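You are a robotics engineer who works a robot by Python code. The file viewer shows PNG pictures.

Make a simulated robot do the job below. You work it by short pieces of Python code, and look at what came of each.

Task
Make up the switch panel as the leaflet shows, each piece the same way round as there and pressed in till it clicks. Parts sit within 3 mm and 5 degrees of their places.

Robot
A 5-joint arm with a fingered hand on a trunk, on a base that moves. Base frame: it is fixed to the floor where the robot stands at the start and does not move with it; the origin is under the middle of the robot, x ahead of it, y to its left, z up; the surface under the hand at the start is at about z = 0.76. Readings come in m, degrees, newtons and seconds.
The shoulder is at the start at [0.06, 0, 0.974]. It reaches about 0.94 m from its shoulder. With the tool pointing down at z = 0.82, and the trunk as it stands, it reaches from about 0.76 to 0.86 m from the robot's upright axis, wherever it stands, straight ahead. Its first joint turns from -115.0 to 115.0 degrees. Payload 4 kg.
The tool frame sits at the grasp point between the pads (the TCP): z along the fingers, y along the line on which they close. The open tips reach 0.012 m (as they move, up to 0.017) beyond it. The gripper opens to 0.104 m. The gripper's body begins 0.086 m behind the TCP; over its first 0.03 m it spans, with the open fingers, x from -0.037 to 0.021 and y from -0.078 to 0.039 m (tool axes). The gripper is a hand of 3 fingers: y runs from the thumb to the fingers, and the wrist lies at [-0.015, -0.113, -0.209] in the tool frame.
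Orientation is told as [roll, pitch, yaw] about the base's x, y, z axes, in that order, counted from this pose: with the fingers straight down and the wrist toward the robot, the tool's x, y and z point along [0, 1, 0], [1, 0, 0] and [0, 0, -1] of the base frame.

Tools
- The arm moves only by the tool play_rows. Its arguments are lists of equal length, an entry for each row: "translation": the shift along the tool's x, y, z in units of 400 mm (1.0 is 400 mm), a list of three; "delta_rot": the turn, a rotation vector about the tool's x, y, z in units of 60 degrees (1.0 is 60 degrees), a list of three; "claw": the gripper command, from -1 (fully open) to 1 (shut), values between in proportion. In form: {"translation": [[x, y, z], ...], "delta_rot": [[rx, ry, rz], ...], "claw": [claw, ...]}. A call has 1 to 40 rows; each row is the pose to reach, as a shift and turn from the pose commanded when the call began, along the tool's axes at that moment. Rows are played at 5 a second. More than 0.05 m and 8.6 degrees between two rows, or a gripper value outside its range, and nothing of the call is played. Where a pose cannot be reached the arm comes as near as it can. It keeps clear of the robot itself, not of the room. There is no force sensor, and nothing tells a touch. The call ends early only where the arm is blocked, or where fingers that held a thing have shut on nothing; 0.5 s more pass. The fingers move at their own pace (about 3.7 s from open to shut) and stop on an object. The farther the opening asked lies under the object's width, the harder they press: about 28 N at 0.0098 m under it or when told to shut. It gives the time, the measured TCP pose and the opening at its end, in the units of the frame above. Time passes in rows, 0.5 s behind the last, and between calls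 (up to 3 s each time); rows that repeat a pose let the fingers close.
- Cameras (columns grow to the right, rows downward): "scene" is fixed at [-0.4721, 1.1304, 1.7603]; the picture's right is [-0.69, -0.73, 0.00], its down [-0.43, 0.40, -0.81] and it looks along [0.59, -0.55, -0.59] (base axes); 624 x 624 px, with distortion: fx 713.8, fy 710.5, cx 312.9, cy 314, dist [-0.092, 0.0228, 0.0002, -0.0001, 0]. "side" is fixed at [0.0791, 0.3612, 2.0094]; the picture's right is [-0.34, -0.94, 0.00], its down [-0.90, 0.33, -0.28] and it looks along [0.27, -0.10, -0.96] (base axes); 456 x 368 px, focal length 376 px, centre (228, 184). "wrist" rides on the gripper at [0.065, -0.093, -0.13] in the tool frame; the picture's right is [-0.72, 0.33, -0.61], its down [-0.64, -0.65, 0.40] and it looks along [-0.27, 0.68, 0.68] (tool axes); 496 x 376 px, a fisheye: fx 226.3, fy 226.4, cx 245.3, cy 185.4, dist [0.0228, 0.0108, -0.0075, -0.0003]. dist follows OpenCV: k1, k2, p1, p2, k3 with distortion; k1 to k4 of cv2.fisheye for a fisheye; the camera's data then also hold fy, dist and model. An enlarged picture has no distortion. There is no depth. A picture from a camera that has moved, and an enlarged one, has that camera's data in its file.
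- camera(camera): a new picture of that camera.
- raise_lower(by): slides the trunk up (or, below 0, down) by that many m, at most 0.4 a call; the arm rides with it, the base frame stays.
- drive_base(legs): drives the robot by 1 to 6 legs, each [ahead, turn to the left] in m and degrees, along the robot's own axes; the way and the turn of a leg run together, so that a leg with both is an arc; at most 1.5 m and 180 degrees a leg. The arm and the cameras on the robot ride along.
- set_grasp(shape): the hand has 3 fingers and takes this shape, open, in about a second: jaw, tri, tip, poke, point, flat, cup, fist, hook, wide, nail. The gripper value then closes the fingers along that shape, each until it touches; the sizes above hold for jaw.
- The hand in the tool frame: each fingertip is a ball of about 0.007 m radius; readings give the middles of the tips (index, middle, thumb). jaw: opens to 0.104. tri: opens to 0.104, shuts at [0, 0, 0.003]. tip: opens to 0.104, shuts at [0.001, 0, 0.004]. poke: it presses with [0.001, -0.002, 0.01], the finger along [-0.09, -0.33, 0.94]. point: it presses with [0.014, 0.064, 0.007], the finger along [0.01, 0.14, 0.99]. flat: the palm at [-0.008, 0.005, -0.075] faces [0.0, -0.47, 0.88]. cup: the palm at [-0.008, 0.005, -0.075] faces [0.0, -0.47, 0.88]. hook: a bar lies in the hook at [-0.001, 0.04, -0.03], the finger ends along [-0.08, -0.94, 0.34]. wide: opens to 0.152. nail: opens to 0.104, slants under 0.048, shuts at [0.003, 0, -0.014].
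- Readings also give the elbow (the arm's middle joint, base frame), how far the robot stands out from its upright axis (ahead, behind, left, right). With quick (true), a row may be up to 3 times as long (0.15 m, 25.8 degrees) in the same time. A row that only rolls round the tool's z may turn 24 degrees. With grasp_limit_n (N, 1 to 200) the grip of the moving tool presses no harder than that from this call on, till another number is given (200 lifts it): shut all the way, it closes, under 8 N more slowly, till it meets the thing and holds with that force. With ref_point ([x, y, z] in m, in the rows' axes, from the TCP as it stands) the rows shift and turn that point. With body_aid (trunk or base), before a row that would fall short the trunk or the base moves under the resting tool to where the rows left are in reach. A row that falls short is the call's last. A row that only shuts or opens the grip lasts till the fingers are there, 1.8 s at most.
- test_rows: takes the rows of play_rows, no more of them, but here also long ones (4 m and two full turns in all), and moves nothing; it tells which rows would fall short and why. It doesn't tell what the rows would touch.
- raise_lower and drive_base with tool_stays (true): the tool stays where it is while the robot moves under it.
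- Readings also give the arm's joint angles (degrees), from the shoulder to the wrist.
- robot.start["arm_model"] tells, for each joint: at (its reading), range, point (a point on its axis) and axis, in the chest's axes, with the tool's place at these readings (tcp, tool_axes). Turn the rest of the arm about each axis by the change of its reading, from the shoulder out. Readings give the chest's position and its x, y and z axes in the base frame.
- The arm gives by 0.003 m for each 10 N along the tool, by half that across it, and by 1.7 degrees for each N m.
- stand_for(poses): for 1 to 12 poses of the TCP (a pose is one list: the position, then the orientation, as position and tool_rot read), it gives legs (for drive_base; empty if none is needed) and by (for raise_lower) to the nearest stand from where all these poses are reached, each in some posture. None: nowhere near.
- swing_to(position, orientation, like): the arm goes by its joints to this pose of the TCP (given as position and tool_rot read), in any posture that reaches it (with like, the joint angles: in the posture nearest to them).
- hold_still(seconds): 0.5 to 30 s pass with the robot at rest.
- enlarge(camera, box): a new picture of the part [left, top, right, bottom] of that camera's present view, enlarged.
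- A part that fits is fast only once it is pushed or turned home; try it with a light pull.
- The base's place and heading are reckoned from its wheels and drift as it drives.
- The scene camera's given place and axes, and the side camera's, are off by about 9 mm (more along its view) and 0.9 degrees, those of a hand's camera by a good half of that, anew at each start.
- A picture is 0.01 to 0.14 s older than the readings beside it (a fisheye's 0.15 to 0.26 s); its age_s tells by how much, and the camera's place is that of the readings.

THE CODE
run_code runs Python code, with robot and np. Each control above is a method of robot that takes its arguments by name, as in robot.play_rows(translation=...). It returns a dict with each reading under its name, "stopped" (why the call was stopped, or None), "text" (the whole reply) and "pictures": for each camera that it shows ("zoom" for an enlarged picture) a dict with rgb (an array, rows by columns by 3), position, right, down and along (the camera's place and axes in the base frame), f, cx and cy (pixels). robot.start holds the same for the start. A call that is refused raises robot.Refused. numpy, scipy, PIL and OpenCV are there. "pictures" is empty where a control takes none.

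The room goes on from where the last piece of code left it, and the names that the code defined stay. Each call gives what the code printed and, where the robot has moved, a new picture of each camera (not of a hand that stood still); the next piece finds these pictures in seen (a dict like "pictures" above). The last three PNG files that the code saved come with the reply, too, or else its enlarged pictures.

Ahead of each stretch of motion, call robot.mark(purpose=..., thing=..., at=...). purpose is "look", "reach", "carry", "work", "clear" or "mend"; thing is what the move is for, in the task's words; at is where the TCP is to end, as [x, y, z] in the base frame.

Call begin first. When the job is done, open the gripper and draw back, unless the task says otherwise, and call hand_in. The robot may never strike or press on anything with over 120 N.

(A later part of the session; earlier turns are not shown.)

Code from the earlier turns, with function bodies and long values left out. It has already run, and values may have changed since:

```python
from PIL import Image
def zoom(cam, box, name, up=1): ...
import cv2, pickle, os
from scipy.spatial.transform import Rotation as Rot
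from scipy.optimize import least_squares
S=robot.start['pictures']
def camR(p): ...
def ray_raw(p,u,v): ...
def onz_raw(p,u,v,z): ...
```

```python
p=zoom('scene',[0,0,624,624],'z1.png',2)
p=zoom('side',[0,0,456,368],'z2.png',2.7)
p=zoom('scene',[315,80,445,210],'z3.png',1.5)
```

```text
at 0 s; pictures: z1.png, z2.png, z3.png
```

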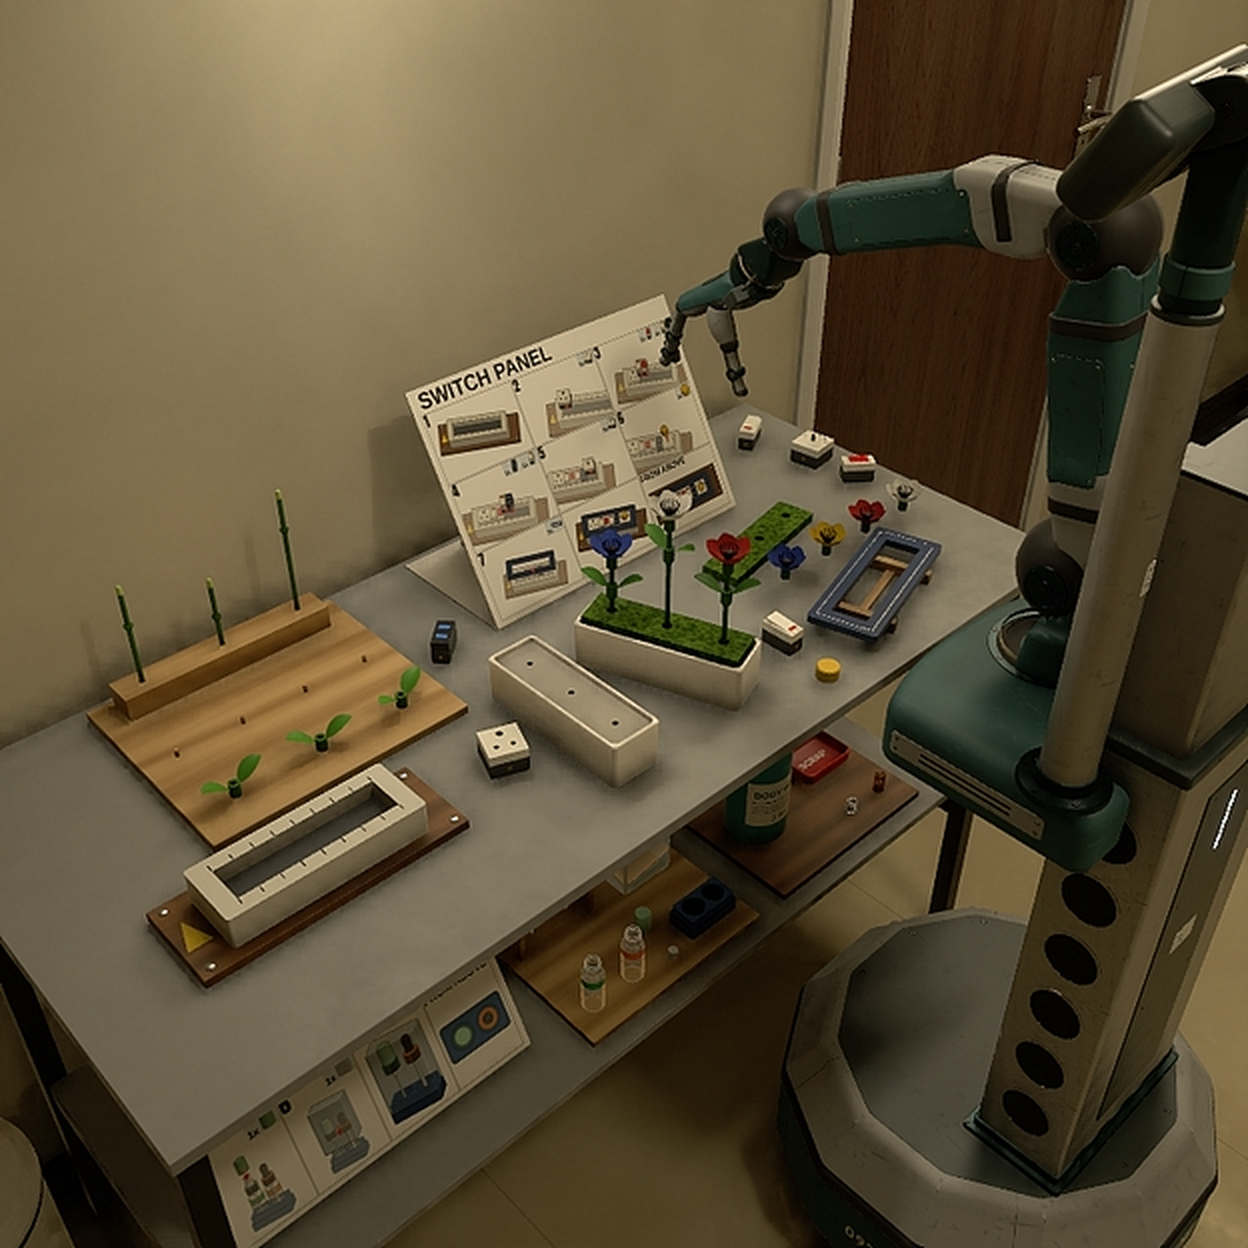

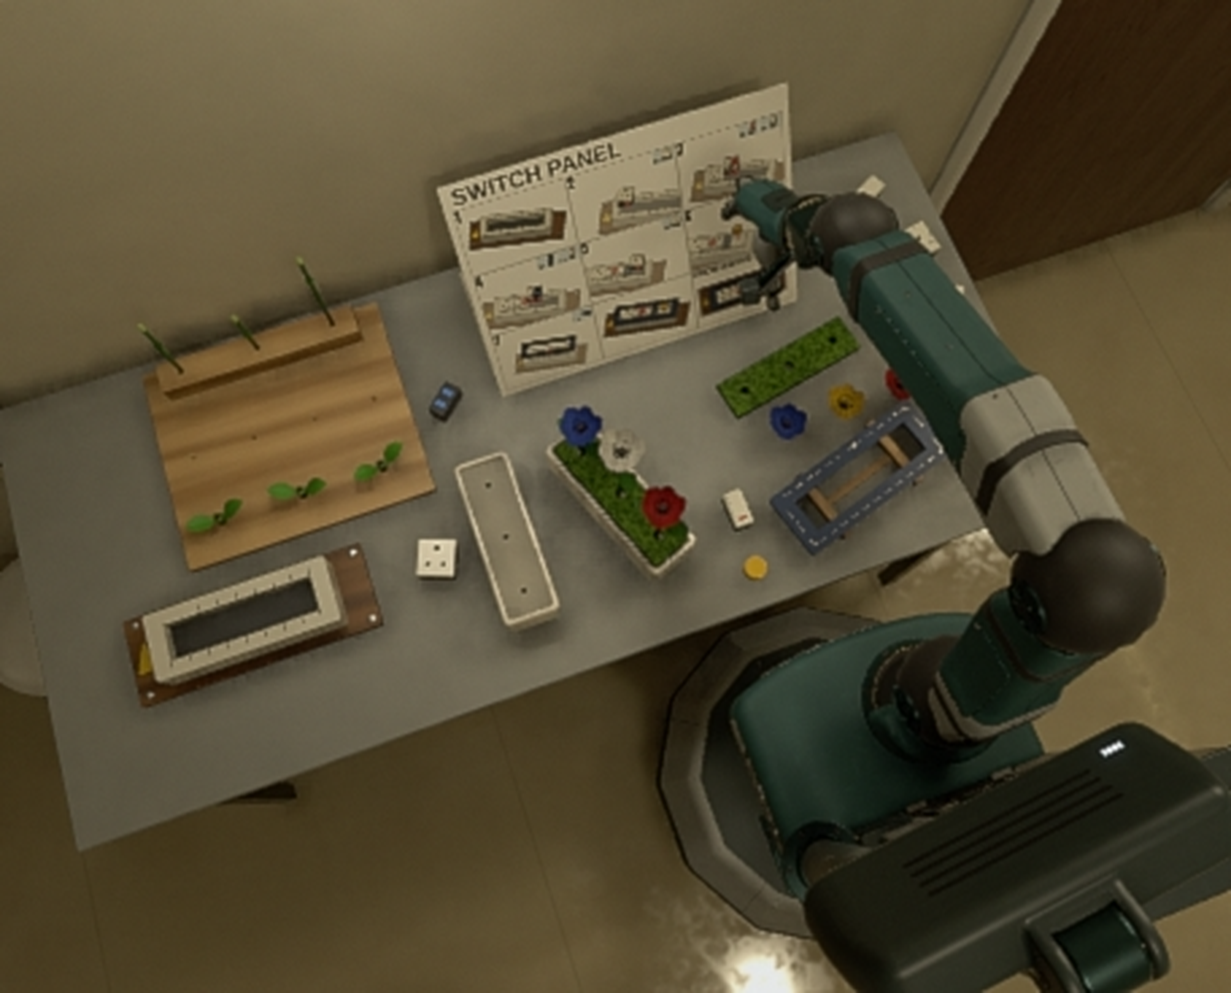

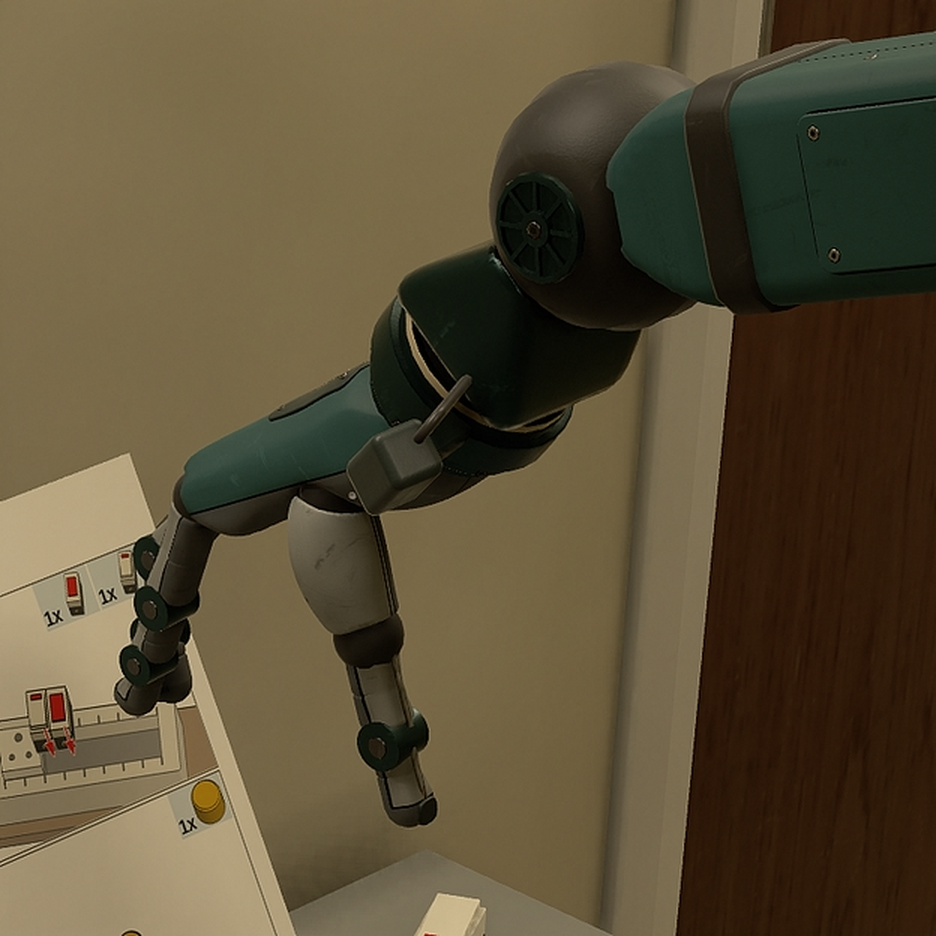

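```python
PIC={}
def snap(cam, box, key):
    r = robot.enlarge(camera=cam, box=[float(b) for b in box])
    p = dict(r['pictures']['zoom']); p['cam']=cam; p['box']=box
    PIC[key]=p
    return p
from PIL import ImageDraw
def show(p,name,up=1.5,crop=None,pts=None,lines=None,gamma=1.0,grid=False):
    a=p['rgb']
    if gamma!=1: a=(255*(a/255.)**gamma).astype(np.uint8)
    im=Image.fromarray(a)
    x0=y0=0
    if crop is not None:
        crop=[int(round(c)) for c in crop]
        im=im.crop(crop); x0,y0=crop[:2]
    im=im.resize((int(round(im.width*up)),int(round(im.height*up))),Image.BICUBIC)
    d=ImageDraw.Draw(im)
    f=lambda q:((q[0]-x0+.5)*up-.5,(q[1]-y0+.5)*up-.5)
    for l in (lines or []):
        d.line([f(l[0]),f(l[1])],fill=l[2] if len(l)>2 else (0,255,0),width=1)
    for q in (pts if pts is not None else []):
        x,y=f(q); r=q[2]*up if len(q)>2 else 3
        d.ellipse([x-r,y-r,x+r,y+r],outline=(255,0,255))
    if name: im.save(name)
    return im
snap('scene',[60,350,240,530],'sc_h'); snap('side',[35,170,185,290],'sd_h')
snap('scene',[185,295,289,399],'sc_s'); snap('scene',[375,250,485,360],'sc_c'); snap('side',[255,130,365,220],'sd_c')
snap('scene',[360,180,460,280],'sc_r'); snap('scene',[315,80,445,210],'sc_hand0')
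show(snap('side',[130,135,230,220],'sd_s'),'z1.png',2)
show(snap('side',[290,45,375,115],'sd_r'),'z2.png',2)
show(snap('side',[250,60,326,121],'sd_hand0'),'z3.png',2,gamma=.7)
for k,p in PIC.items(): print(k,p['f'],p['cx'],p['cy'],p['rgb'].shape)
```

```text
sc_h 2406.7 869.7 -122.1 (624, 624, 3)
sd_h 1141.5 586.7 44.2 (368, 456, 3)
sc_s 4246.3 764.9 114.0 (624, 624, 3)
sc_c 4006.3 -348.6 362.9 (624, 624, 3)
sd_c 1535.3 -107.3 220.8 (368, 456, 3)
sc_r 4390.0 -288.9 834.1 (624, 624, 3)
sc_hand0 3335.2 -5.8 1113.2 (624, 624, 3)
sd_s 1625.6 435.8 212.1 (368, 456, 3)
sd_r 1973.9 -321.4 730.7 (368, 456, 3)
sd_hand0 2252.9 -132.0 745.0 (368, 456, 3)
at 0 s; pictures: z1.png, z2.png, z3.png
```

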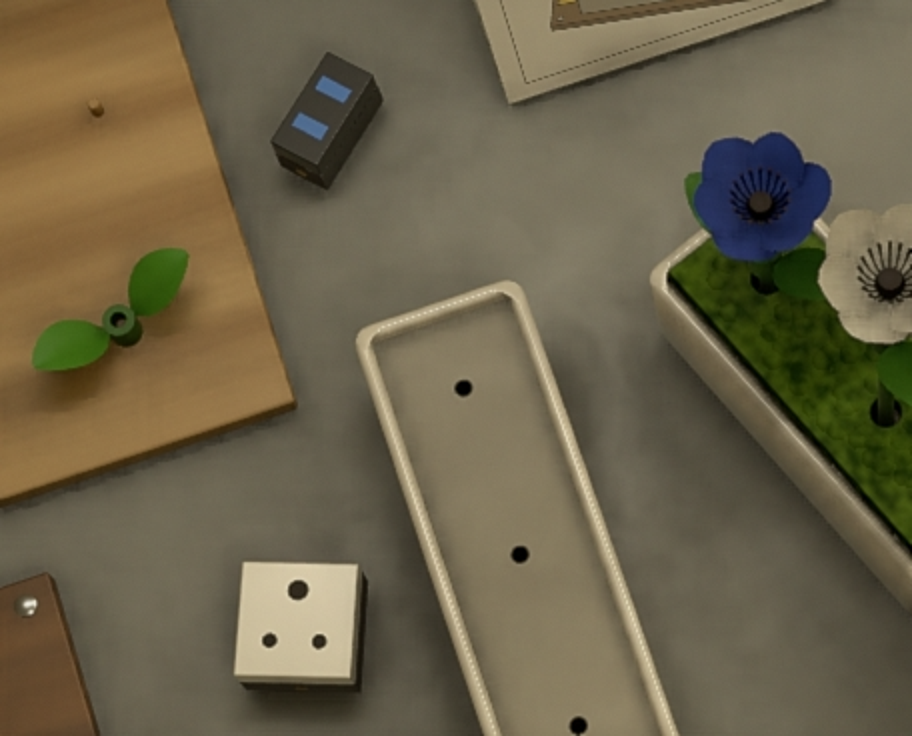

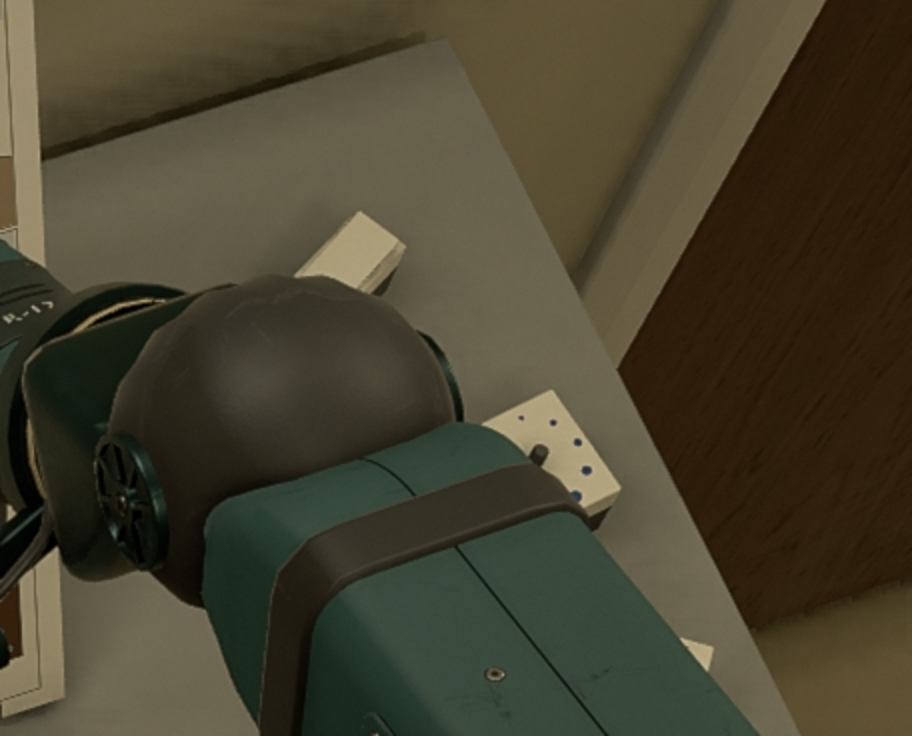

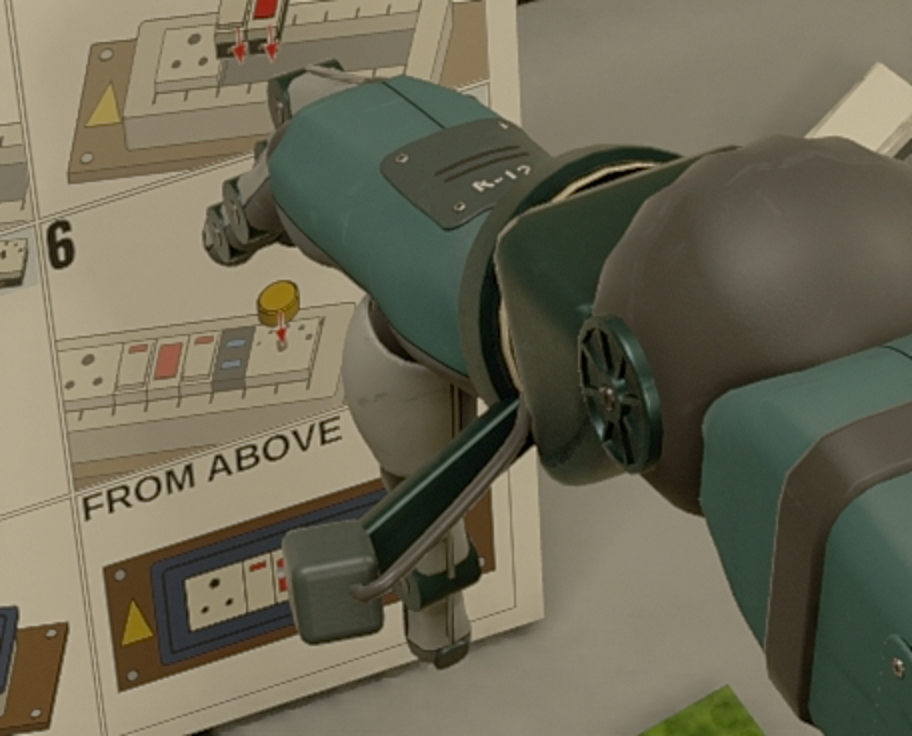

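```python
show(snap('wrist',[95,255,255,376],'w0_a'),'z1.png',2)
show(snap('wrist',[225,285,345,376],'w0_b'),'z2.png',2)
show(snap('wrist',[0,60,110,150],'w0_c'),'z3.png',2)
for k in ['w0_a','w0_b','w0_c']:
    p=PIC[k]; print(k,p['f'],p['cx'],p['cy'],p['rgb'].shape,p['along'])
```

```text
w0_a 443.2 471.3 -121.3 (496, 496, 3) [ 0.6854 -0.2609 -0.6798]
w0_b 673.3 78.0 -309.7 (496, 496, 3) [ 0.6854 -0.2609 -0.6798]
w0_c 252.2 540.6 540.6 (496, 496, 3) [ 0.6854 -0.2609 -0.6798]
at 0 s; pictures: z1.png, z2.png, z3.png
```

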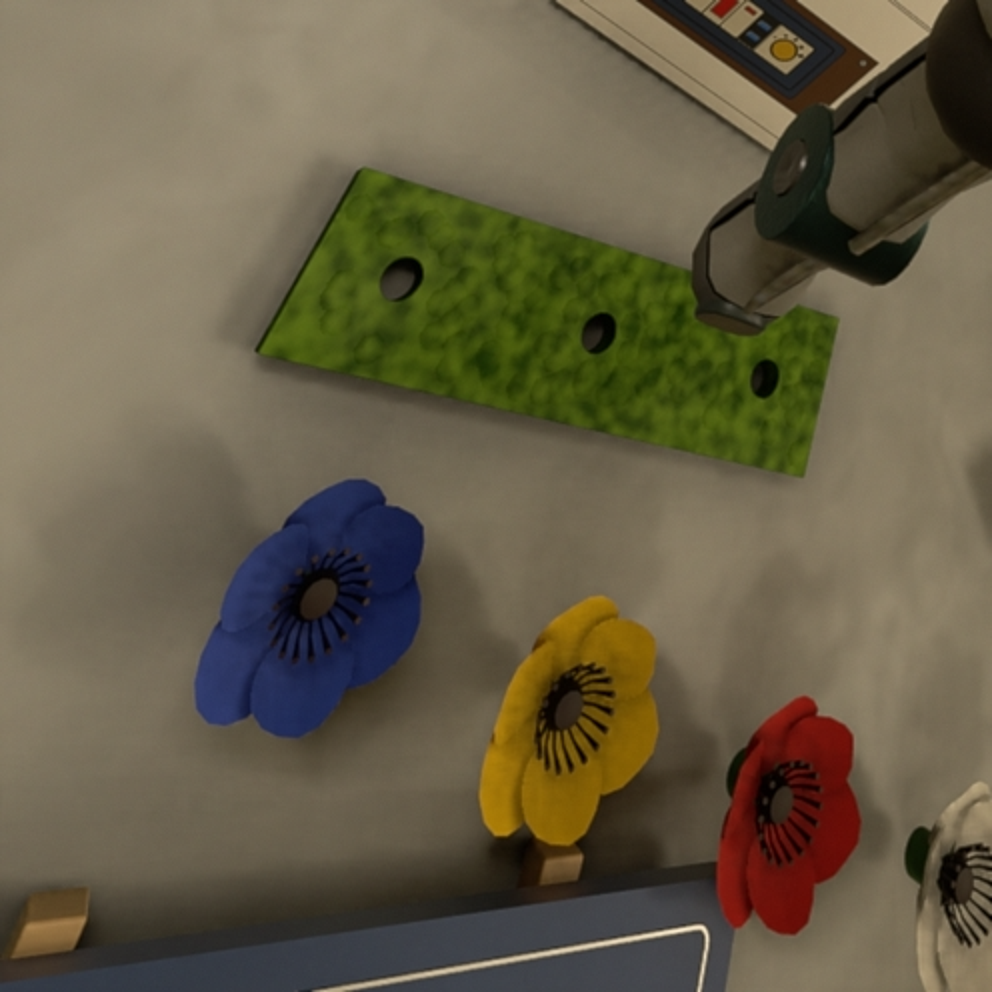

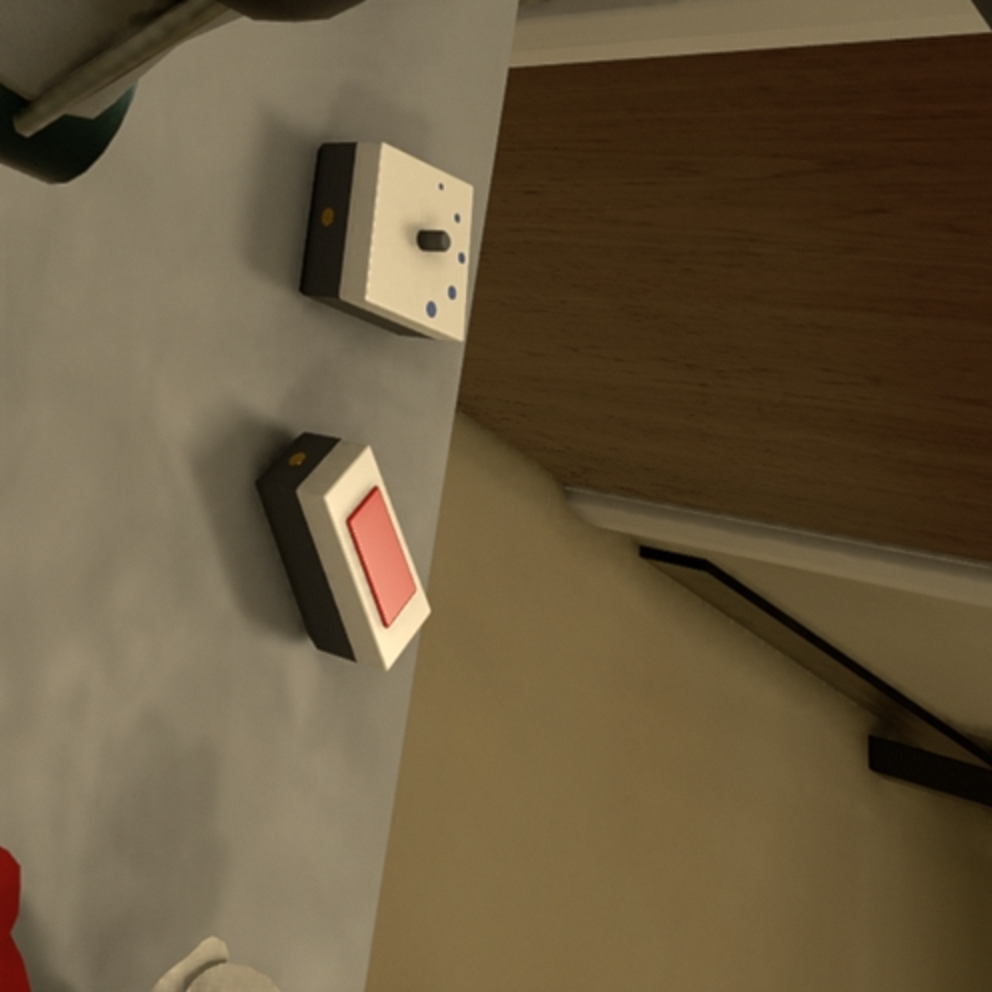

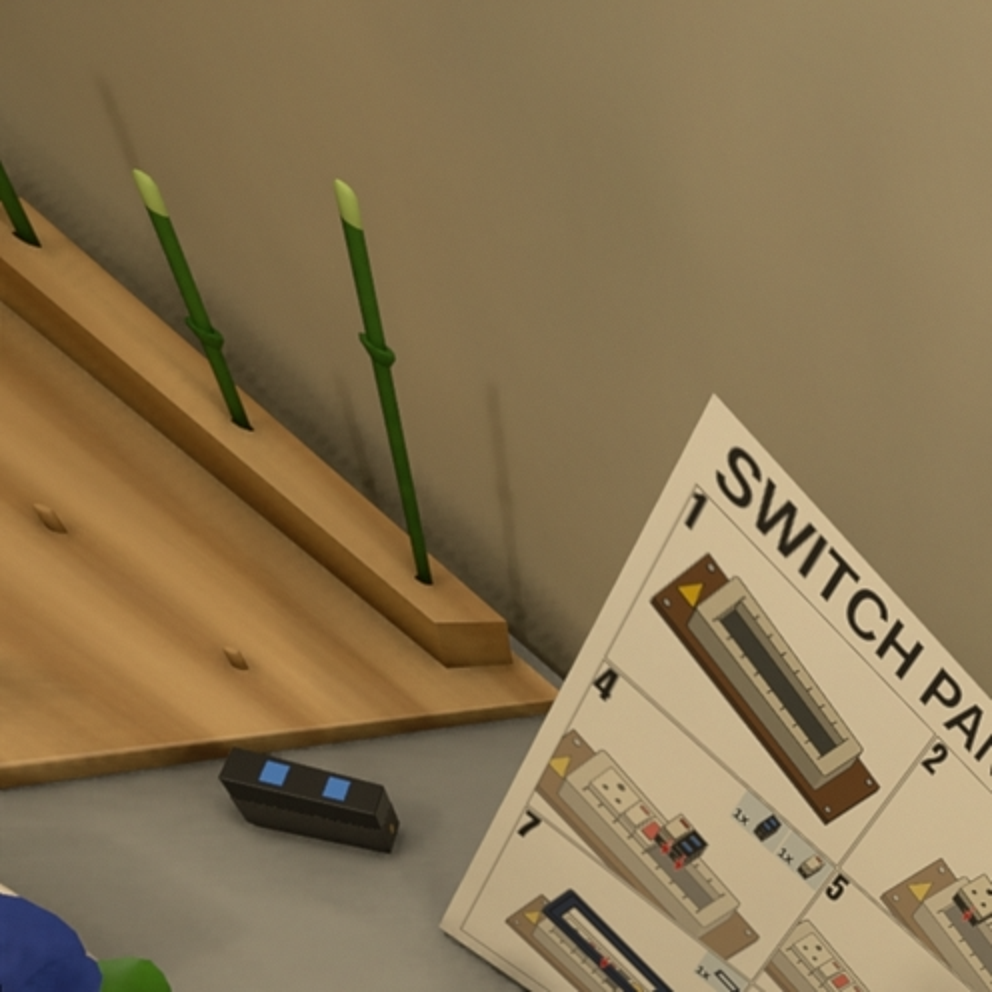

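```python
R0=np.array([[0,1,0],[1,0,0],[0,0,-1.]]).T
def rpy2R(rpy): return Rot.from_euler('xyz',rpy,degrees=True).as_matrix()@R0
def R2rpy(R): return Rot.from_matrix(R@R0.T).as_euler('xyz',degrees=True)
def T_of(r):
    T=np.eye(4); T[:3,:3]=rpy2R(r['tool_rot']); T[:3,3]=r['position']; return T
ST=robot.start; STAND=0
T0=T_of(ST); print(T0)
w=S['wrist']
print('cam in tool',T0[:3,:3].T@(w['position']-T0[:3,3]),'\n',T0[:3,:3].T@camR(w))
for c in ['scene','side','wrist']:
    PIC[c+'0']=dict(S[c],cam=c)
snap('scene',[190,135,380,325],'sc_l'); snap('side',[155,25,305,155],'sd_l')
snap('scene',[0,0,624,624],'sc_all'); snap('side',[0,0,456,368],'sd_all'); snap('scene',[0,324,300,624],'sc_fl')
for p in PIC.values(): p['T']=T0; p['stand']=0
OBS=[]
def ob(key,up,sig=1.0,**kw):
    for n,(u,v) in kw.items(): OBS.append((key,n,(u+.5)/up-.5,(v+.5)/up-.5,sig))
ob('sc_h',1.5,scBL=(86,564),scFL=(210,707),scBR=(718,203),scFR=(852,318),oBL=(217,457),oFL=(284,526),oBR=(640,219),oFR=(709,279),wbL=(221,388),wbR=(890,20))
ob('sd_h',2,scBL=(89,382),scFL=(122,537),scBR=(581,216),scFR=(624,365),oBL=(155,377),oFL=(173,460),oBR=(486,266),oFR=(508,346),wbL=(215,256),wbR=(767,72),soE=(770,205),soL=(750,240),soR=(785,240),pl1=(887,63))
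ob('sc_s',1.5,soE=(560,659),soL=(547,722),soR=(627,702),pl1=(703,334),pl2=(896,469),usb1=(306,164),usb2=(293,206.5),wbR=(416,529),scBR=(111,853),so1=(456,657),so2=(637,610),so3=(698,726),so4=(515,776))
ob('sd_s',2,soE=(298,590),soL=(269,640),soR=(319,641),pl1=(463,388),pl2=(520,554),usb1=(333,89),usb2=(310,126),wbR=(294,402),scBR=(25,606),so1=(243,562),so2=(358,564),so3=(353,678),so4=(235,676))
ob('sc_c',1.5,cv1=(618,155),cv2=(768,198),cv3=(533,513),cv4=(378,465),g3=(180,49),g2=(63,150),knob=(364,705),swAr=(207,543))
ob('sd_c',2,cv1=(660,216),cv2=(729,297),cv3=(399,543),cv4=(329,459),g2=(311,43),g1=(177,119),knob=(210,655),swAr=(172,505))
ob('sc_r',1.5,g3=(336,709),g2=(207,819),d1=(427,324),d3=(497,326.5),d4=(521,341),d5=(525,359),dc1=(442,302),dc2=(565,346),dc3=(488,402),dc4=(363,357),la1=(600,427),la2=(749,421),la3=(767,458),la4=(616,464),tBR=(140,171))
ob('sd_r',2,d1=(521,418),d2=(553,422.5),d3=(578,442),d4=(586,470),d5=(576,496),dc1=(553,390),dc2=(620,487),tBR=(447,37))
ob('w0_a',2,sig=1.5,g1=(401,279),g2=(598,332),g3=(764,379))
ob('w0_b',2,d1=(441,186.5),d2=(457,218),d3=(461,258),d4=(452,293),d5=(431,309),dc1=(473,186),dc2=(463,340),dc3=(366,301),dc4=(383,142),la1=(370,446),la2=(431,610),la3=(388,669),la4=(325,496))
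ob('w0_c',2,sig=2,usb1=(336,789),usb2=(274,773),lfTL=(714,394))
ob('sc_l',1,lfTL=(32,191),lfTR=(466,26))
ob('sd_l',1,lfTL=(35,126),lfTR=(402,16))
ob('sc_fl',1.5,tFL=(263,808)); ob('sd_all',2.7,tFL=(79,850))
# hand
ob('sc_hand0',1.5,sig=4,T_thumb0=(411,804),T_index0=(137,694)); ob('sd_hand0',2,sig=4,T_thumb0=(433,645))
ob('sc_hand0',1.5,hub=(533,229)); ob('sd_hand0',2,hub=(607,398))
def orth(R):
    u,s,vt=np.linalg.svd(R); return u@vt
CAL={'scene':np.zeros(6),'side':np.zeros(6),'wrist':np.zeros(6)}
DR={0:np.zeros(3)}
def Dmat(d):
    T=np.eye(4); c,s=np.cos(d[2]),np.sin(d[2]); T[:2,:2]=[[c,-s],[s,c]]; T[:2,3]=d[:2]; return T
def campose(p,CAL_=None,DR_=None):
    CAL_=CAL_ or CAL; DR_=DR_ or DR
    if '_R' not in p: p['_R']=orth(camR(p))
    R=p['_R']; c=CAL_[p['cam']]
    o=np.array(p['position'])+R@c[:3]; R=R@cv2.Rodrigues(c[3:6])[0]
    if p['cam']=='wrist':
        D=Dmat(DR_[p['stand']]); o=D[:3,:3]@o+D[:3,3]; R=D[:3,:3]@R
    return o,R
def proj(p,X,pose=None):
    o,R=pose or campose(p)
    Y=(np.atleast_2d(X)-o)@R
    if 'dist' in p:
        k=p['dist']
        if p['model']=='fisheye':
            r=np.hypot(Y[:,0],Y[:,1])+1e-12; th=np.arctan2(r,Y[:,2]); td=th*(1+k[0]*th**2+k[1]*th**4+k[2]*th**6+k[3]*th**8)
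            x,y=Y[:,0]/r*td,Y[:,1]/r*td
        else:
            a,b=Y[:,0]/Y[:,2],Y[:,1]/Y[:,2]; r2=a*a+b*b; g=1+k[0]*r2+k[1]*r2**2+k[4]*r2**3
            x=a*g+2*k[2]*a*b+k[3]*(r2+2*a*a); y=b*g+k[2]*(r2+2*b*b)+2*k[3]*a*b
    else: x,y=Y[:,0]/Y[:,2],Y[:,1]/Y[:,2]
    return np.c_[p['f']*x+p['cx'],p.get('fy',p['f'])*y+p['cy']]
def ray(p,u,v):
    o,d=ray_raw(p,u,v); dc=np.linalg.solve(camR(p),d); o,R=campose(p); d=R@dc; return o,d/np.linalg.norm(d)
def onz(p,u,v,z,up=1):
    o,d=ray(p,(u+.5)/up-.5,(v+.5)/up-.5); return o+d*(z-o[2])/d[2]
def tri(rays):
    A=np.zeros((3,3));b=np.zeros(3)
    for o,d in rays:
        M=np.eye(3)-np.outer(d,d);A+=M;b+=M@o
    return np.linalg.solve(A,b)
PT={}
TPRI={'T_thumb0':(np.array(ST['fingertips'][2]),.001),'T_index0':(np.array(ST['fingertips'][0]),.001)}
LEVEL=[['scBL','scFL','scBR','scFR'],['oBL','oFL','oBR','oFR'],['wbL','wbR'],['cv1','cv2','cv3','cv4'],['g1','g2','g3'],['tBR','tFL'],['pl1','pl2'],
 ['soE','soL','soR','so1','so2','so3','so4','usb1','usb2','d1','d2','d3','d4','d5','dc1','dc2','dc3','dc4','la1','la2','la3','la4']]
def bundle(verbose=True):
    names=sorted({o[1] for o in OBS})
    names=[n for n in names if sum(o[1]==n for o in OBS)>1 or n in TPRI]
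    obs=[o for o in OBS if o[1] in names]
    for n in names:
        if n in PT: continue
        if n in TPRI: PT[n]=TPRI[n][0].copy()
        elif n.startswith('T_'):
            rs=[]
            for k,m,u,v,s in obs:
                if m==n:
                    o,d=ray(PIC[k],u,v); Ti=np.linalg.inv(Dmat(DR[PIC[k]['stand']])@PIC[k]['T']); rs.append((Ti[:3,:3]@o+Ti[:3,3],Ti[:3,:3]@d))
            PT[n]=tri(rs)
        else: PT[n]=tri([ray(PIC[k],u,v) for k,m,u,v,s in obs if m==n])
    cams=['scene','side','wrist']
    stands=sorted({PIC[o[0]]['stand'] for o in obs if (PIC[o[0]]['cam']=='wrist')!=(o[1].startswith('T_'))}-{0})
    x0=np.concatenate([CAL[c] for c in cams]+[DR[s] for s in stands]+[PT[n] for n in names])
    keys=sorted({o[0] for o in obs}); by={k:[o for o in obs if o[0]==k] for k in keys}
    def unpack(x):
        C={c:x[6*i:6*i+6] for i,c in enumerate(cams)}; D=dict(DR); j=18
        for s in stands: D[s]=x[j:j+3]; j+=3
        return C,D,{n:x[j+3*i:j+3*i+3] for i,n in enumerate(names)}
    def res(x,det=False):
        C,D,P=unpack(x); r=[]; dd=[]
        for k in keys:
            p=PIC[k]; T=Dmat(D[p['stand']])@p['T']
            X=np.array([T[:3,:3]@P[o[1]]+T[:3,3] if o[1].startswith('T_') else P[o[1]] for o in by[k]])
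            e=proj(p,X,campose(p,C,D))-np.array([o[2:4] for o in by[k]])
            r.append((e/np.array([o[4] for o in by[k]])[:,None]).ravel())
            if det: dd+= [(k,o[1],ee) for o,ee in zip(by[k],e)]
        if det: return dd
        for c in cams:
            s=.55 if c=='wrist' else 1
            r.append(C[c]/(s*np.array([.005,.005,.009,.009,.009,.009])))
        for s in stands: r.append(D[s]/np.array([.05,.05,.05]))
        for n in names:
            if n in TPRI: r.append((P[n]-TPRI[n][0])/TPRI[n][1])
        for g in LEVEL:
            z=np.array([P[n][2] for n in g if n in P]); r.append((z-z.mean())/.0004)
        r.append([(P['tFL'][2]-.76)/.005])
        return np.concatenate(r)
    sol=least_squares(res,x0,loss='soft_l1',f_scale=2,x_scale=1e-3)
    C,D,P=unpack(sol.x); CAL.update(C); DR.update(D); PT.update(P)
    if verbose:
        for c in cams: print(c,C[c][:3]*1e3,np.degrees(C[c][3:]))
        for s in stands: print('stand',s,D[s][:2]*1e3,np.degrees(D[s][2]))
        dd=res(sol.x,True); print('rms',np.sqrt(np.mean([e@e/2 for _,_,e in dd])))
        for k,n,e in dd:
            if np.hypot(*e)>1.5: print('  ',k,n,e.round(1))
bundle()
for n in PT: print(n,PT[n])
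```

```text
[[-0.0052  1.     -0.0018  0.5639]
 [ 1.      0.0052  0.007   0.0233]
 [ 0.007  -0.0017 -1.      1.0186]
 [ 0.      0.      0.      1.    ]]
cam in tool [ 0.0644 -0.0935 -0.1311] 
 [[-0.7195 -0.6401 -0.2692]
 [ 0.324  -0.6523  0.6852]
 [-0.6142  0.4058  0.6767]]
scene [-1.2402 -0.1365 -0.0747] [-0.5625  0.0415 -0.0176]
side [-0.7304 -4.5528 -0.694 ] [-0.0589  0.1034 -0.3766]
wrist [1.5435 1.1684 5.5222] [-0.1228  0.1357 -0.29  ]
rms 0.58868538161267
   sc_hand0 T_thumb0 [-1.6  1.9]
   sc_hand0 T_index0 [2.3 1.5]
   sd_hand0 T_thumb0 [ 1.3 -6.4]
   sd_s so3 [-1.5 -0.4]
T_index0 [0.0059 0.0579 0.003 ]
T_thumb0 [ 0.0003 -0.0596  0.0033]
cv1 [ 0.3892 -0.1495  0.7848]
cv2 [ 0.3447 -0.1629  0.7848]
cv3 [0.2935 0.0109 0.7848]
cv4 [0.3369 0.0244 0.7848]
d1 [ 0.6385 -0.277   0.7911]
d2 [ 0.633  -0.2866  0.791 ]
d3 [ 0.6231 -0.2915  0.7911]
d4 [ 0.6121 -0.2897  0.7911]
d5 [ 0.6041 -0.282   0.7911]
dc1 [ 0.6451 -0.2917  0.7909]
dc2 [ 0.6018 -0.2979  0.7909]
dc3 [ 0.595  -0.2542  0.791 ]
dc4 [ 0.6389 -0.2479  0.791 ]
g1 [0.5031 0.0241 0.7733]
g2 [ 0.5164 -0.0446  0.7733]
g3 [ 0.5298 -0.1135  0.7733]
hub [0.4498 0.0448 1.2284]
knob [0.2777 0.1    0.775 ]
la1 [ 0.5622 -0.2667  0.7911]
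la2 [ 0.5351 -0.302   0.7908]
la3 [ 0.5181 -0.289   0.7907]
la4 [ 0.5454 -0.2534  0.791 ]
lfTL [0.757  0.3245 1.0253]
lfTR [ 0.7564 -0.0966  1.023 ]
oBL [0.4458 0.7977 0.8092]
oBR [0.4445 0.6169 0.8093]
oFL [0.4002 0.7977 0.8093]
oFR [0.3991 0.6171 0.8094]
pl1 [0.4793 0.3803 0.813 ]
pl2 [0.4092 0.3803 0.8129]
scBL [0.467  0.8455 0.7722]
scBR [0.4662 0.5689 0.7723]
scFL [0.3789 0.8461 0.7722]
scFR [0.3777 0.5693 0.7722]
so1 [0.4482 0.4823 0.7909]
so2 [0.4324 0.4411 0.7909]
so3 [0.3913 0.4569 0.7909]
so4 [0.4067 0.4981 0.791 ]
soE [0.4308 0.4655 0.7911]
soL [0.4158 0.4816 0.7911]
soR [0.4088 0.4637 0.791 ]
swAr [0.3388 0.0949 0.7928]
tBR [ 0.8077 -0.3344  0.7589]
tFL [0.2328 0.9671 0.7588]
usb1 [0.6245 0.3913 0.7911]
usb2 [0.6123 0.4047 0.7911]
wbL [0.5131 0.7652 0.7706]
wbR [0.5109 0.4465 0.7706]
at 0 s; pictures: 038_zoom.png, 039_zoom.png, 040_zoom.png
```

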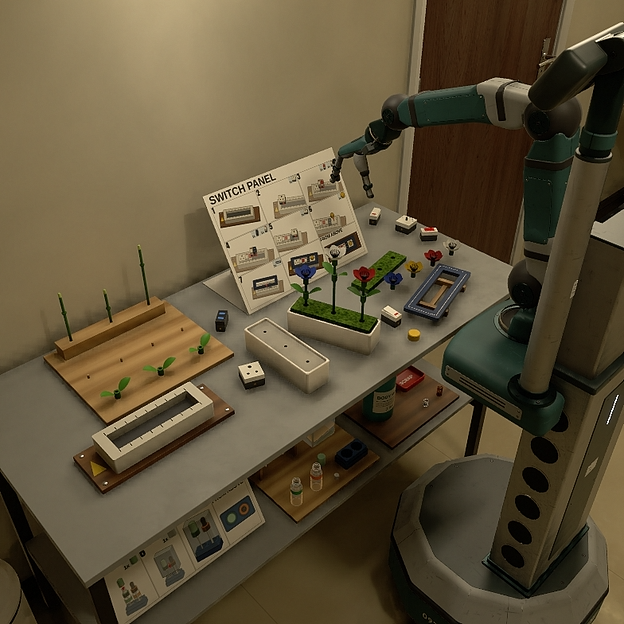

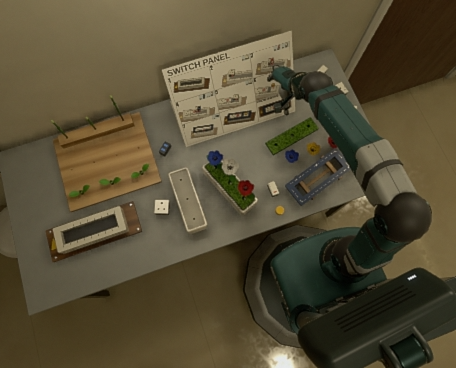

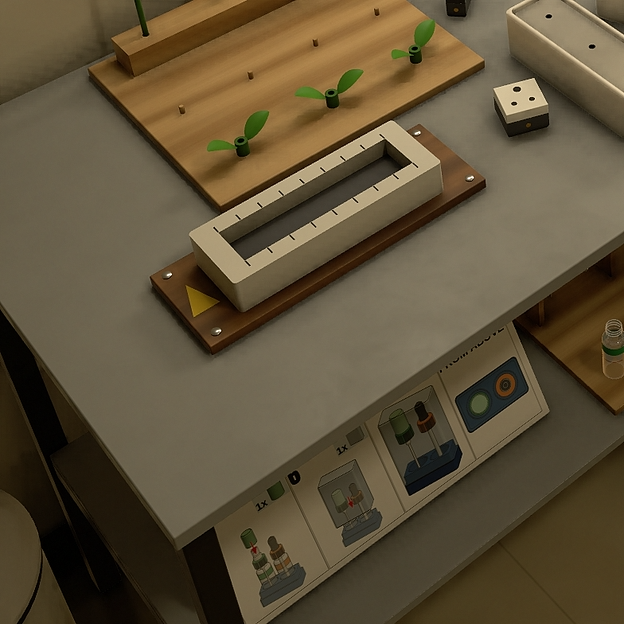

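```python
CUR=ST
def full(cam):
    p=dict(robot.camera(camera=cam)['pictures'][cam],cam=cam,T=T_of(CUR),stand=STAND); return p
def snap(cam, box, key=None):
    r = robot.enlarge(camera=cam, box=[int(round(b)) for b in box])
    p = dict(r['pictures']['zoom'],cam=cam,box=box,T=T_of(CUR),stand=STAND)
    if key: PIC[key]=p
    return p
SZ={'scene':(624,624),'side':(456,368),'wrist':(496,376)}
def look(cam,X,half,key=None):
    "enlarge round world point X; half = half width in metres"
    p=PIC[cam+'0'] if cam!='wrist' else full('wrist')
    u,v=proj(p,X)[0]; o,_=campose(p); h=half*p['f']/np.linalg.norm(np.array(X)-o)
    W,H=SZ[cam]; hx=h*(W/H if cam=='side' else 1)
    b=[max(0,u-hx),max(0,v-h),min(W,u+hx),min(H,v+h)]
    return snap(cam,b,key)
show(look('scene',[.42,.64,.8],.06,'sc_hR'),'z1.png',1.5,gamma=.8)
show(look('scene',[.42,.47,.78],.045,'sc_sock'),'z2.png',1.5,gamma=.7)
show(look('scene',[.31,.04,.775],.08,'sc_cv'),'z3.png',1.5,gamma=.6)
for k in ['sc_hR','sc_sock','sc_cv']: print(PIC[k]['f'])
```

```text
7069.6
10030.8
6405.2
at 0 s; pictures: z1.png, z2.png, z3.png
```

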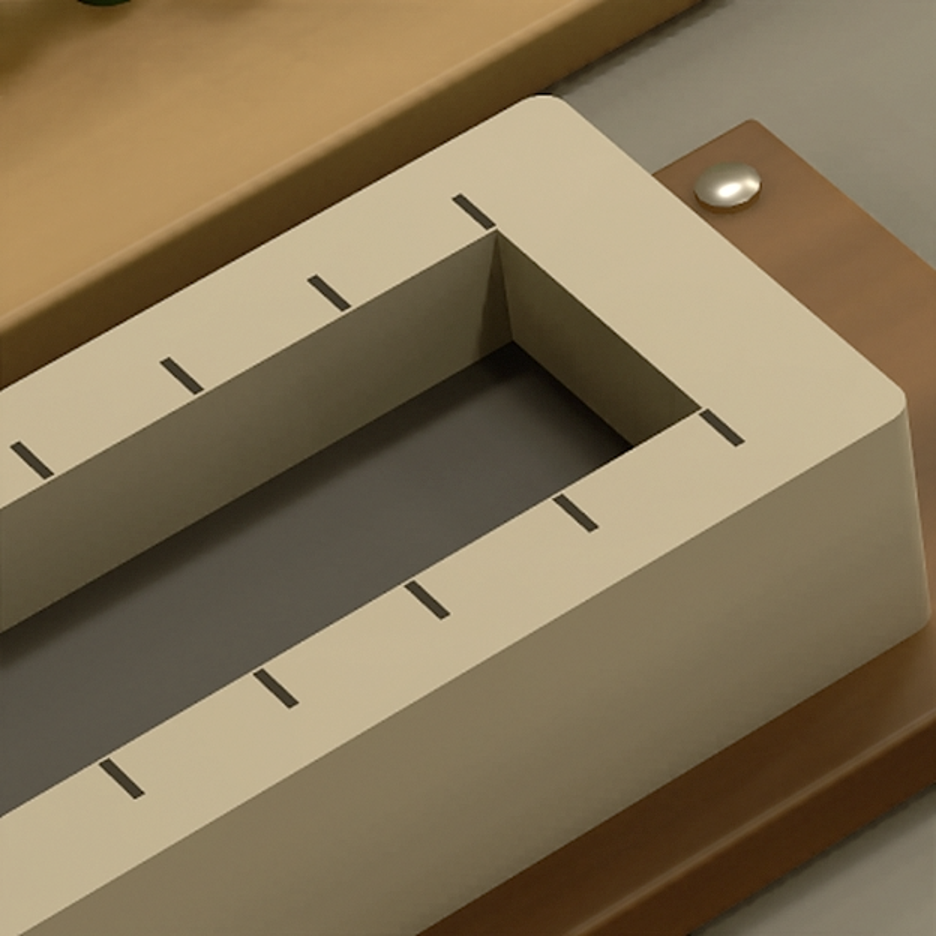

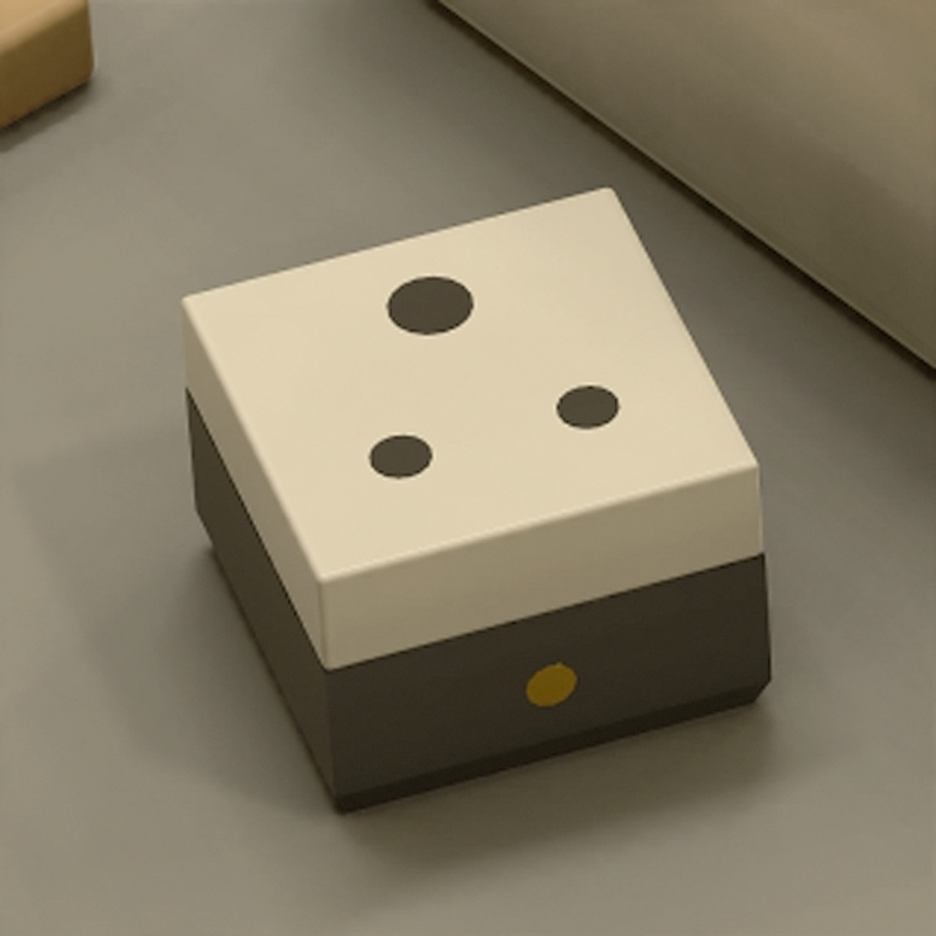

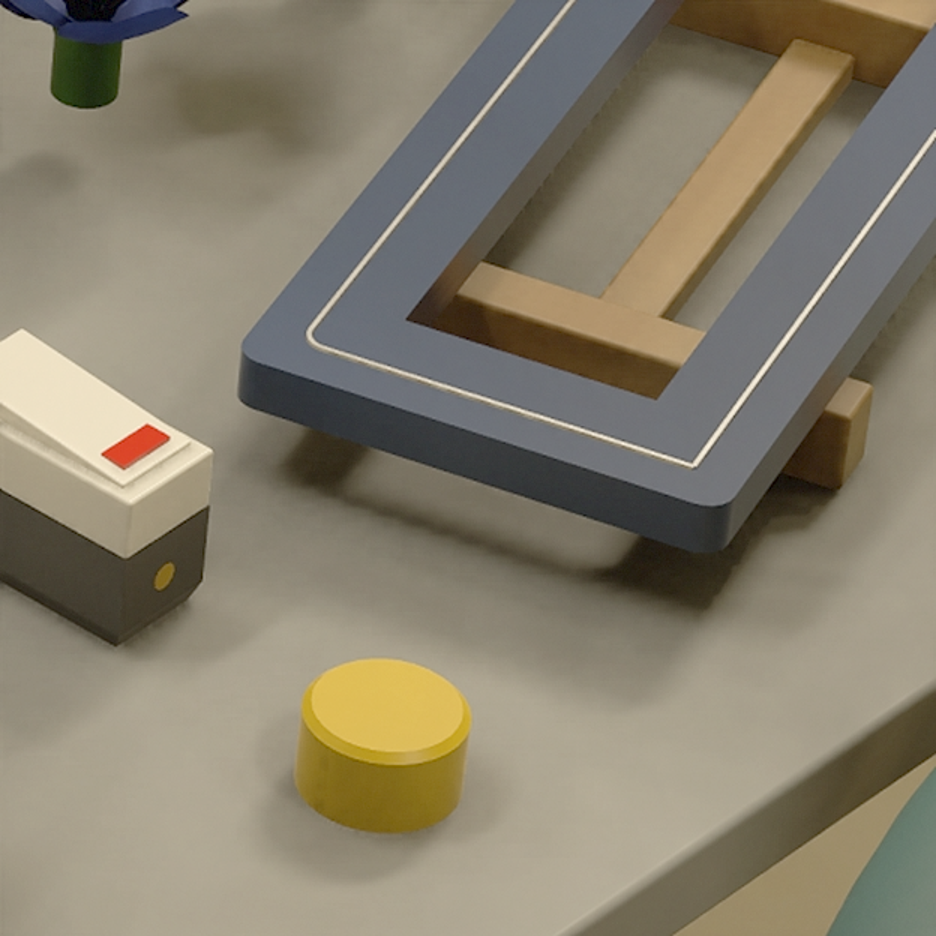

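```python
def U(u,v,up): return (u+.5)/up-.5,(v+.5)/up-.5
def zat(p,u,v,xy,up=1):
    o,d=ray(p,*U(u,v,up)); t=((np.array(xy[:2])-o[:2])@d[:2])/(d[:2]@d[:2]); X=o+t*d
    return round(X[2],4), round(np.linalg.norm(X[:2]-xy[:2]),4)
p=PIC['sc_hR']; zt=.8093
a=onz(p,497,230,zt,1.5); b=onz(p,701,408,zt,1.5); print(a,b,'floor',zat(p,513,340,a,1.5))
for uv in [(474,211),(329,293),(182,376),(32,460),(722,427),(576,513),(427,600),(276,689),(122,779),(300,221),(750,258),(500,651)]: print(uv,onz(p,*uv,zt,1.5))
p=PIC['sc_sock']; c=[onz(p,*uv,.791,1.5) for uv in [(181,298),(611,186),(759,464),(322,582)]]
print(c,[np.linalg.norm(c[i]-c[i-1]) for i in range(4)])
print(zat(p,764,553,c[2],1.5),zat(p,771,681,c[2],1.5),zat(p,329,670,c[3],1.5),zat(p,336,797,c[3],1.5),onz(p,754,702,.759,1.5),onz(p,342,812,.759,1.5))
p=PIC['sc_cv']; zc=.7848
ci=[PT[k] for k in ['cv1','cv2','cv3','cv4']]; cc=np.mean(ci,0); ax=(ci[3]+ci[2]-ci[0]-ci[1]); ax/=np.linalg.norm(ax); ay=np.array([ax[1],-ax[0],0]); print('cover',cc,np.degrees(np.arctan2(ay[1],ay[0])))
for uv in [(407,321),(658,398),(380,167),(470,433),(830,360),(400,215),(500,404),(800,322)]:
    X=onz(p,*uv,zc,1.5); print(uv,(X-cc)@ay,(X-cc)@ax)
X=onz(p,470,433,zc,1.5); print('cover bottom',zat(p,467,479,X,1.5))
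k=onz(p,386,705,.775,1.5); print('knob',k,np.linalg.norm(onz(p,301,712,.774,1.5)-onz(p,471,716,.774,1.5)),onz(p,381,780,.759,1.5))
def T2(k1,uv1,up1,k2,uv2,up2): return tri([ray(PIC[k1],*U(*uv1,up1)),ray(PIC[k2],*U(*uv2,up2))])
print('blue',T2('sc_all',(611,545),2,'sd_all',(581,426),2.7),'white',T2('sc_all',(668,507),2,'sd_all',(619,451),2.7),'red',T2('sc_all',(727,551),2,'sd_all',(663,507),2.7))
print('stems',T2('sc_all',(278,490),2,'sd_all',(299,258),2.7),T2('sc_all',(119,586),2,'sd_all',(139,324),2.7))
print('planter corners',[onz(PIC['sd_all'],*uv,.818,2.7) for uv in [(548,450),(655,572),(694,540),(456,467),(505,452),(557,608),(506,624)]])
snap('scene',[324,324,624,624],'sc_base'); snap('side',[200,162,456,368],'sd_base')
print('legR',onz(PIC['sd_base'],451,198,0,2),onz(PIC['sd_base'],446,180,0,2),'legL',onz(PIC['sd_all'],297,798,0,2.7),onz(PIC['sd_all'],293,783,0,2.7))
for x in [.26,.28]:
    o,d=ray(PIC['sc_base'],*U(468,238,1.5)); print('shelf edge',o+d*(x-o[0])/d[0])
    o,d=ray(PIC['sc_base'],*U(5,603,1.5)); print('shelf edge',o+d*(x-o[0])/d[0])
for y in [.19,.2,.21,.22]:
  for uv in [(385,135),(372,165),(668,350)]:
    o,d=ray(PIC['sc_base'],*U(*uv,1.5)); print('chest',uv,o+d*(y-o[1])/d[1])
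for uv in [(255,360),(330,295),(450,248),(560,235),(665,420),(325,590),(370,560)]: print(uv,onz(PIC['sd_base'],*uv,.83,2))
print('base top',T2('sc_base',(316,645),1.5,'sd_base',(222,379),2))
show(snap('scene',[500,0,624,260],'tmp'),'z1.png',1.2,gamma=.6)
show(snap('side',[330,0,456,260],'tmp'),'z2.png',2,gamma=.6)
```

```text
[0.4447 0.6171 0.8093] [0.3993 0.6173 0.8093] floor (np.float64(0.7896), np.float64(0.0))
(474, 211) [0.4498 0.6172 0.8093]
(329, 293) [0.4498 0.6398 0.8093]
(182, 376) [0.4499 0.6624 0.8093]
(32, 460) [0.45   0.6849 0.8093]
(722, 427) [0.3946 0.6174 0.8093]
(576, 513) [0.3946 0.64   0.8093]
(427, 600) [0.3947 0.6626 0.8093]
(276, 689) [0.3947 0.6852 0.8093]
(122, 779) [0.3948 0.7077 0.8093]
(300, 221) [0.4638 0.6348 0.8093]
(750, 258) [0.4177 0.5962 0.8093]
(500, 651) [0.381  0.6611 0.8093]
[array([0.4484, 0.4824, 0.791 ]), array([0.4325, 0.441 , 0.791 ]), array([0.3909, 0.457 , 0.791 ]), array([0.4066, 0.4983, 0.791 ])] [np.float64(0.0446588911386136), np.float64(0.04432127393736869), np.float64(0.04449400032251555), np.float64(0.04422760872942699)]
(np.float64(0.7795), np.float64(0.0)) (np.float64(0.7627), np.float64(0.0)) (np.float64(0.7797), np.float64(0.0)) (np.float64(0.7631), np.float64(0.0003)) [0.393  0.4576 0.759 ] [0.4084 0.4968 0.759 ]
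cover [ 0.3411 -0.0693  0.7848] 16.58310661384294
(407, 321) 0.02292793786859414 0.09127054269916432
(658, 398) -0.02318795229329541 0.09050757272177234
(380, 167) 0.0455135773780446 0.05065012663571726
(470, 433) 0.0007205175303991569 0.11600325994088184
(830, 360) -0.04463088349631725 0.06531445664096613
(400, 215) 0.036604316168850126 0.06248292347980816
(500, 404) -0.0004526684160988588 0.10569693371835324
(800, 322) -0.03605022247472747 0.05739917608255475
cover bottom (np.float64(0.7751), np.float64(0.0004))
knob [0.2775 0.1002 0.775 ] 0.028079641811900674 [0.2772 0.0997 0.759 ]
blue [0.4785 0.2571 0.9161] white [0.4125 0.2347 0.9862] red [0.3484 0.2072 0.9479]
stems [0.7679 0.5003 0.9614] [0.7684 0.7023 0.9267]
planter corners [array([0.4978, 0.2969, 0.818 ]), array([0.3077, 0.2257, 0.818 ]), array([0.3288, 0.1674, 0.818 ]), array([0.5152, 0.4111, 0.818 ]), array([0.5133, 0.348 , 0.818 ]), array([0.3062, 0.3506, 0.818 ]), array([0.3086, 0.4135, 0.818 ])]
legR [ 0.2785 -0.2877  0.    ] [ 0.3068 -0.292   0.    ] legL [0.2814 0.9266 0.    ] [0.3106 0.9268 0.    ]
shelf edge [ 0.26   -0.1972  0.3758]
shelf edge [0.26   0.4012 0.3823]
shelf edge [ 0.28   -0.2335  0.338 ]
shelf edge [0.28   0.3812 0.3446]
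chest (385, 135) [0.1213 0.19   0.8217]
chest (372, 165) [0.1277 0.19   0.7908]
chest (668, 350) [-0.1011  0.19    0.788 ]
chest (385, 135) [0.115  0.2    0.8317]
chest (372, 165) [0.1214 0.2    0.8011]
chest (668, 350) [-0.105   0.2     0.7984]
chest (385, 135) [0.1087 0.21   0.8417]
chest (372, 165) [0.115  0.21   0.8114]
chest (668, 350) [-0.1089  0.21    0.8087]
chest (385, 135) [0.1024 0.22   0.8517]
chest (372, 165) [0.1086 0.22   0.8217]
chest (668, 350) [-0.1129  0.22    0.819 ]
(255, 360) [0.1248 0.1983 0.83  ]
(330, 295) [0.1546 0.1154 0.83  ]
(450, 248) [ 0.1569 -0.001   0.83  ]
(560, 235) [ 0.1343 -0.0981  0.83  ]
(665, 420) [-0.0415 -0.1141  0.83  ]
(325, 590) [-0.0688  0.2129  0.83  ]
(370, 560) [-0.0599  0.1686  0.83  ]
base top [0.1342 0.1629 0.231 ]
at 0 s; pictures: z1.png, z2.png
```

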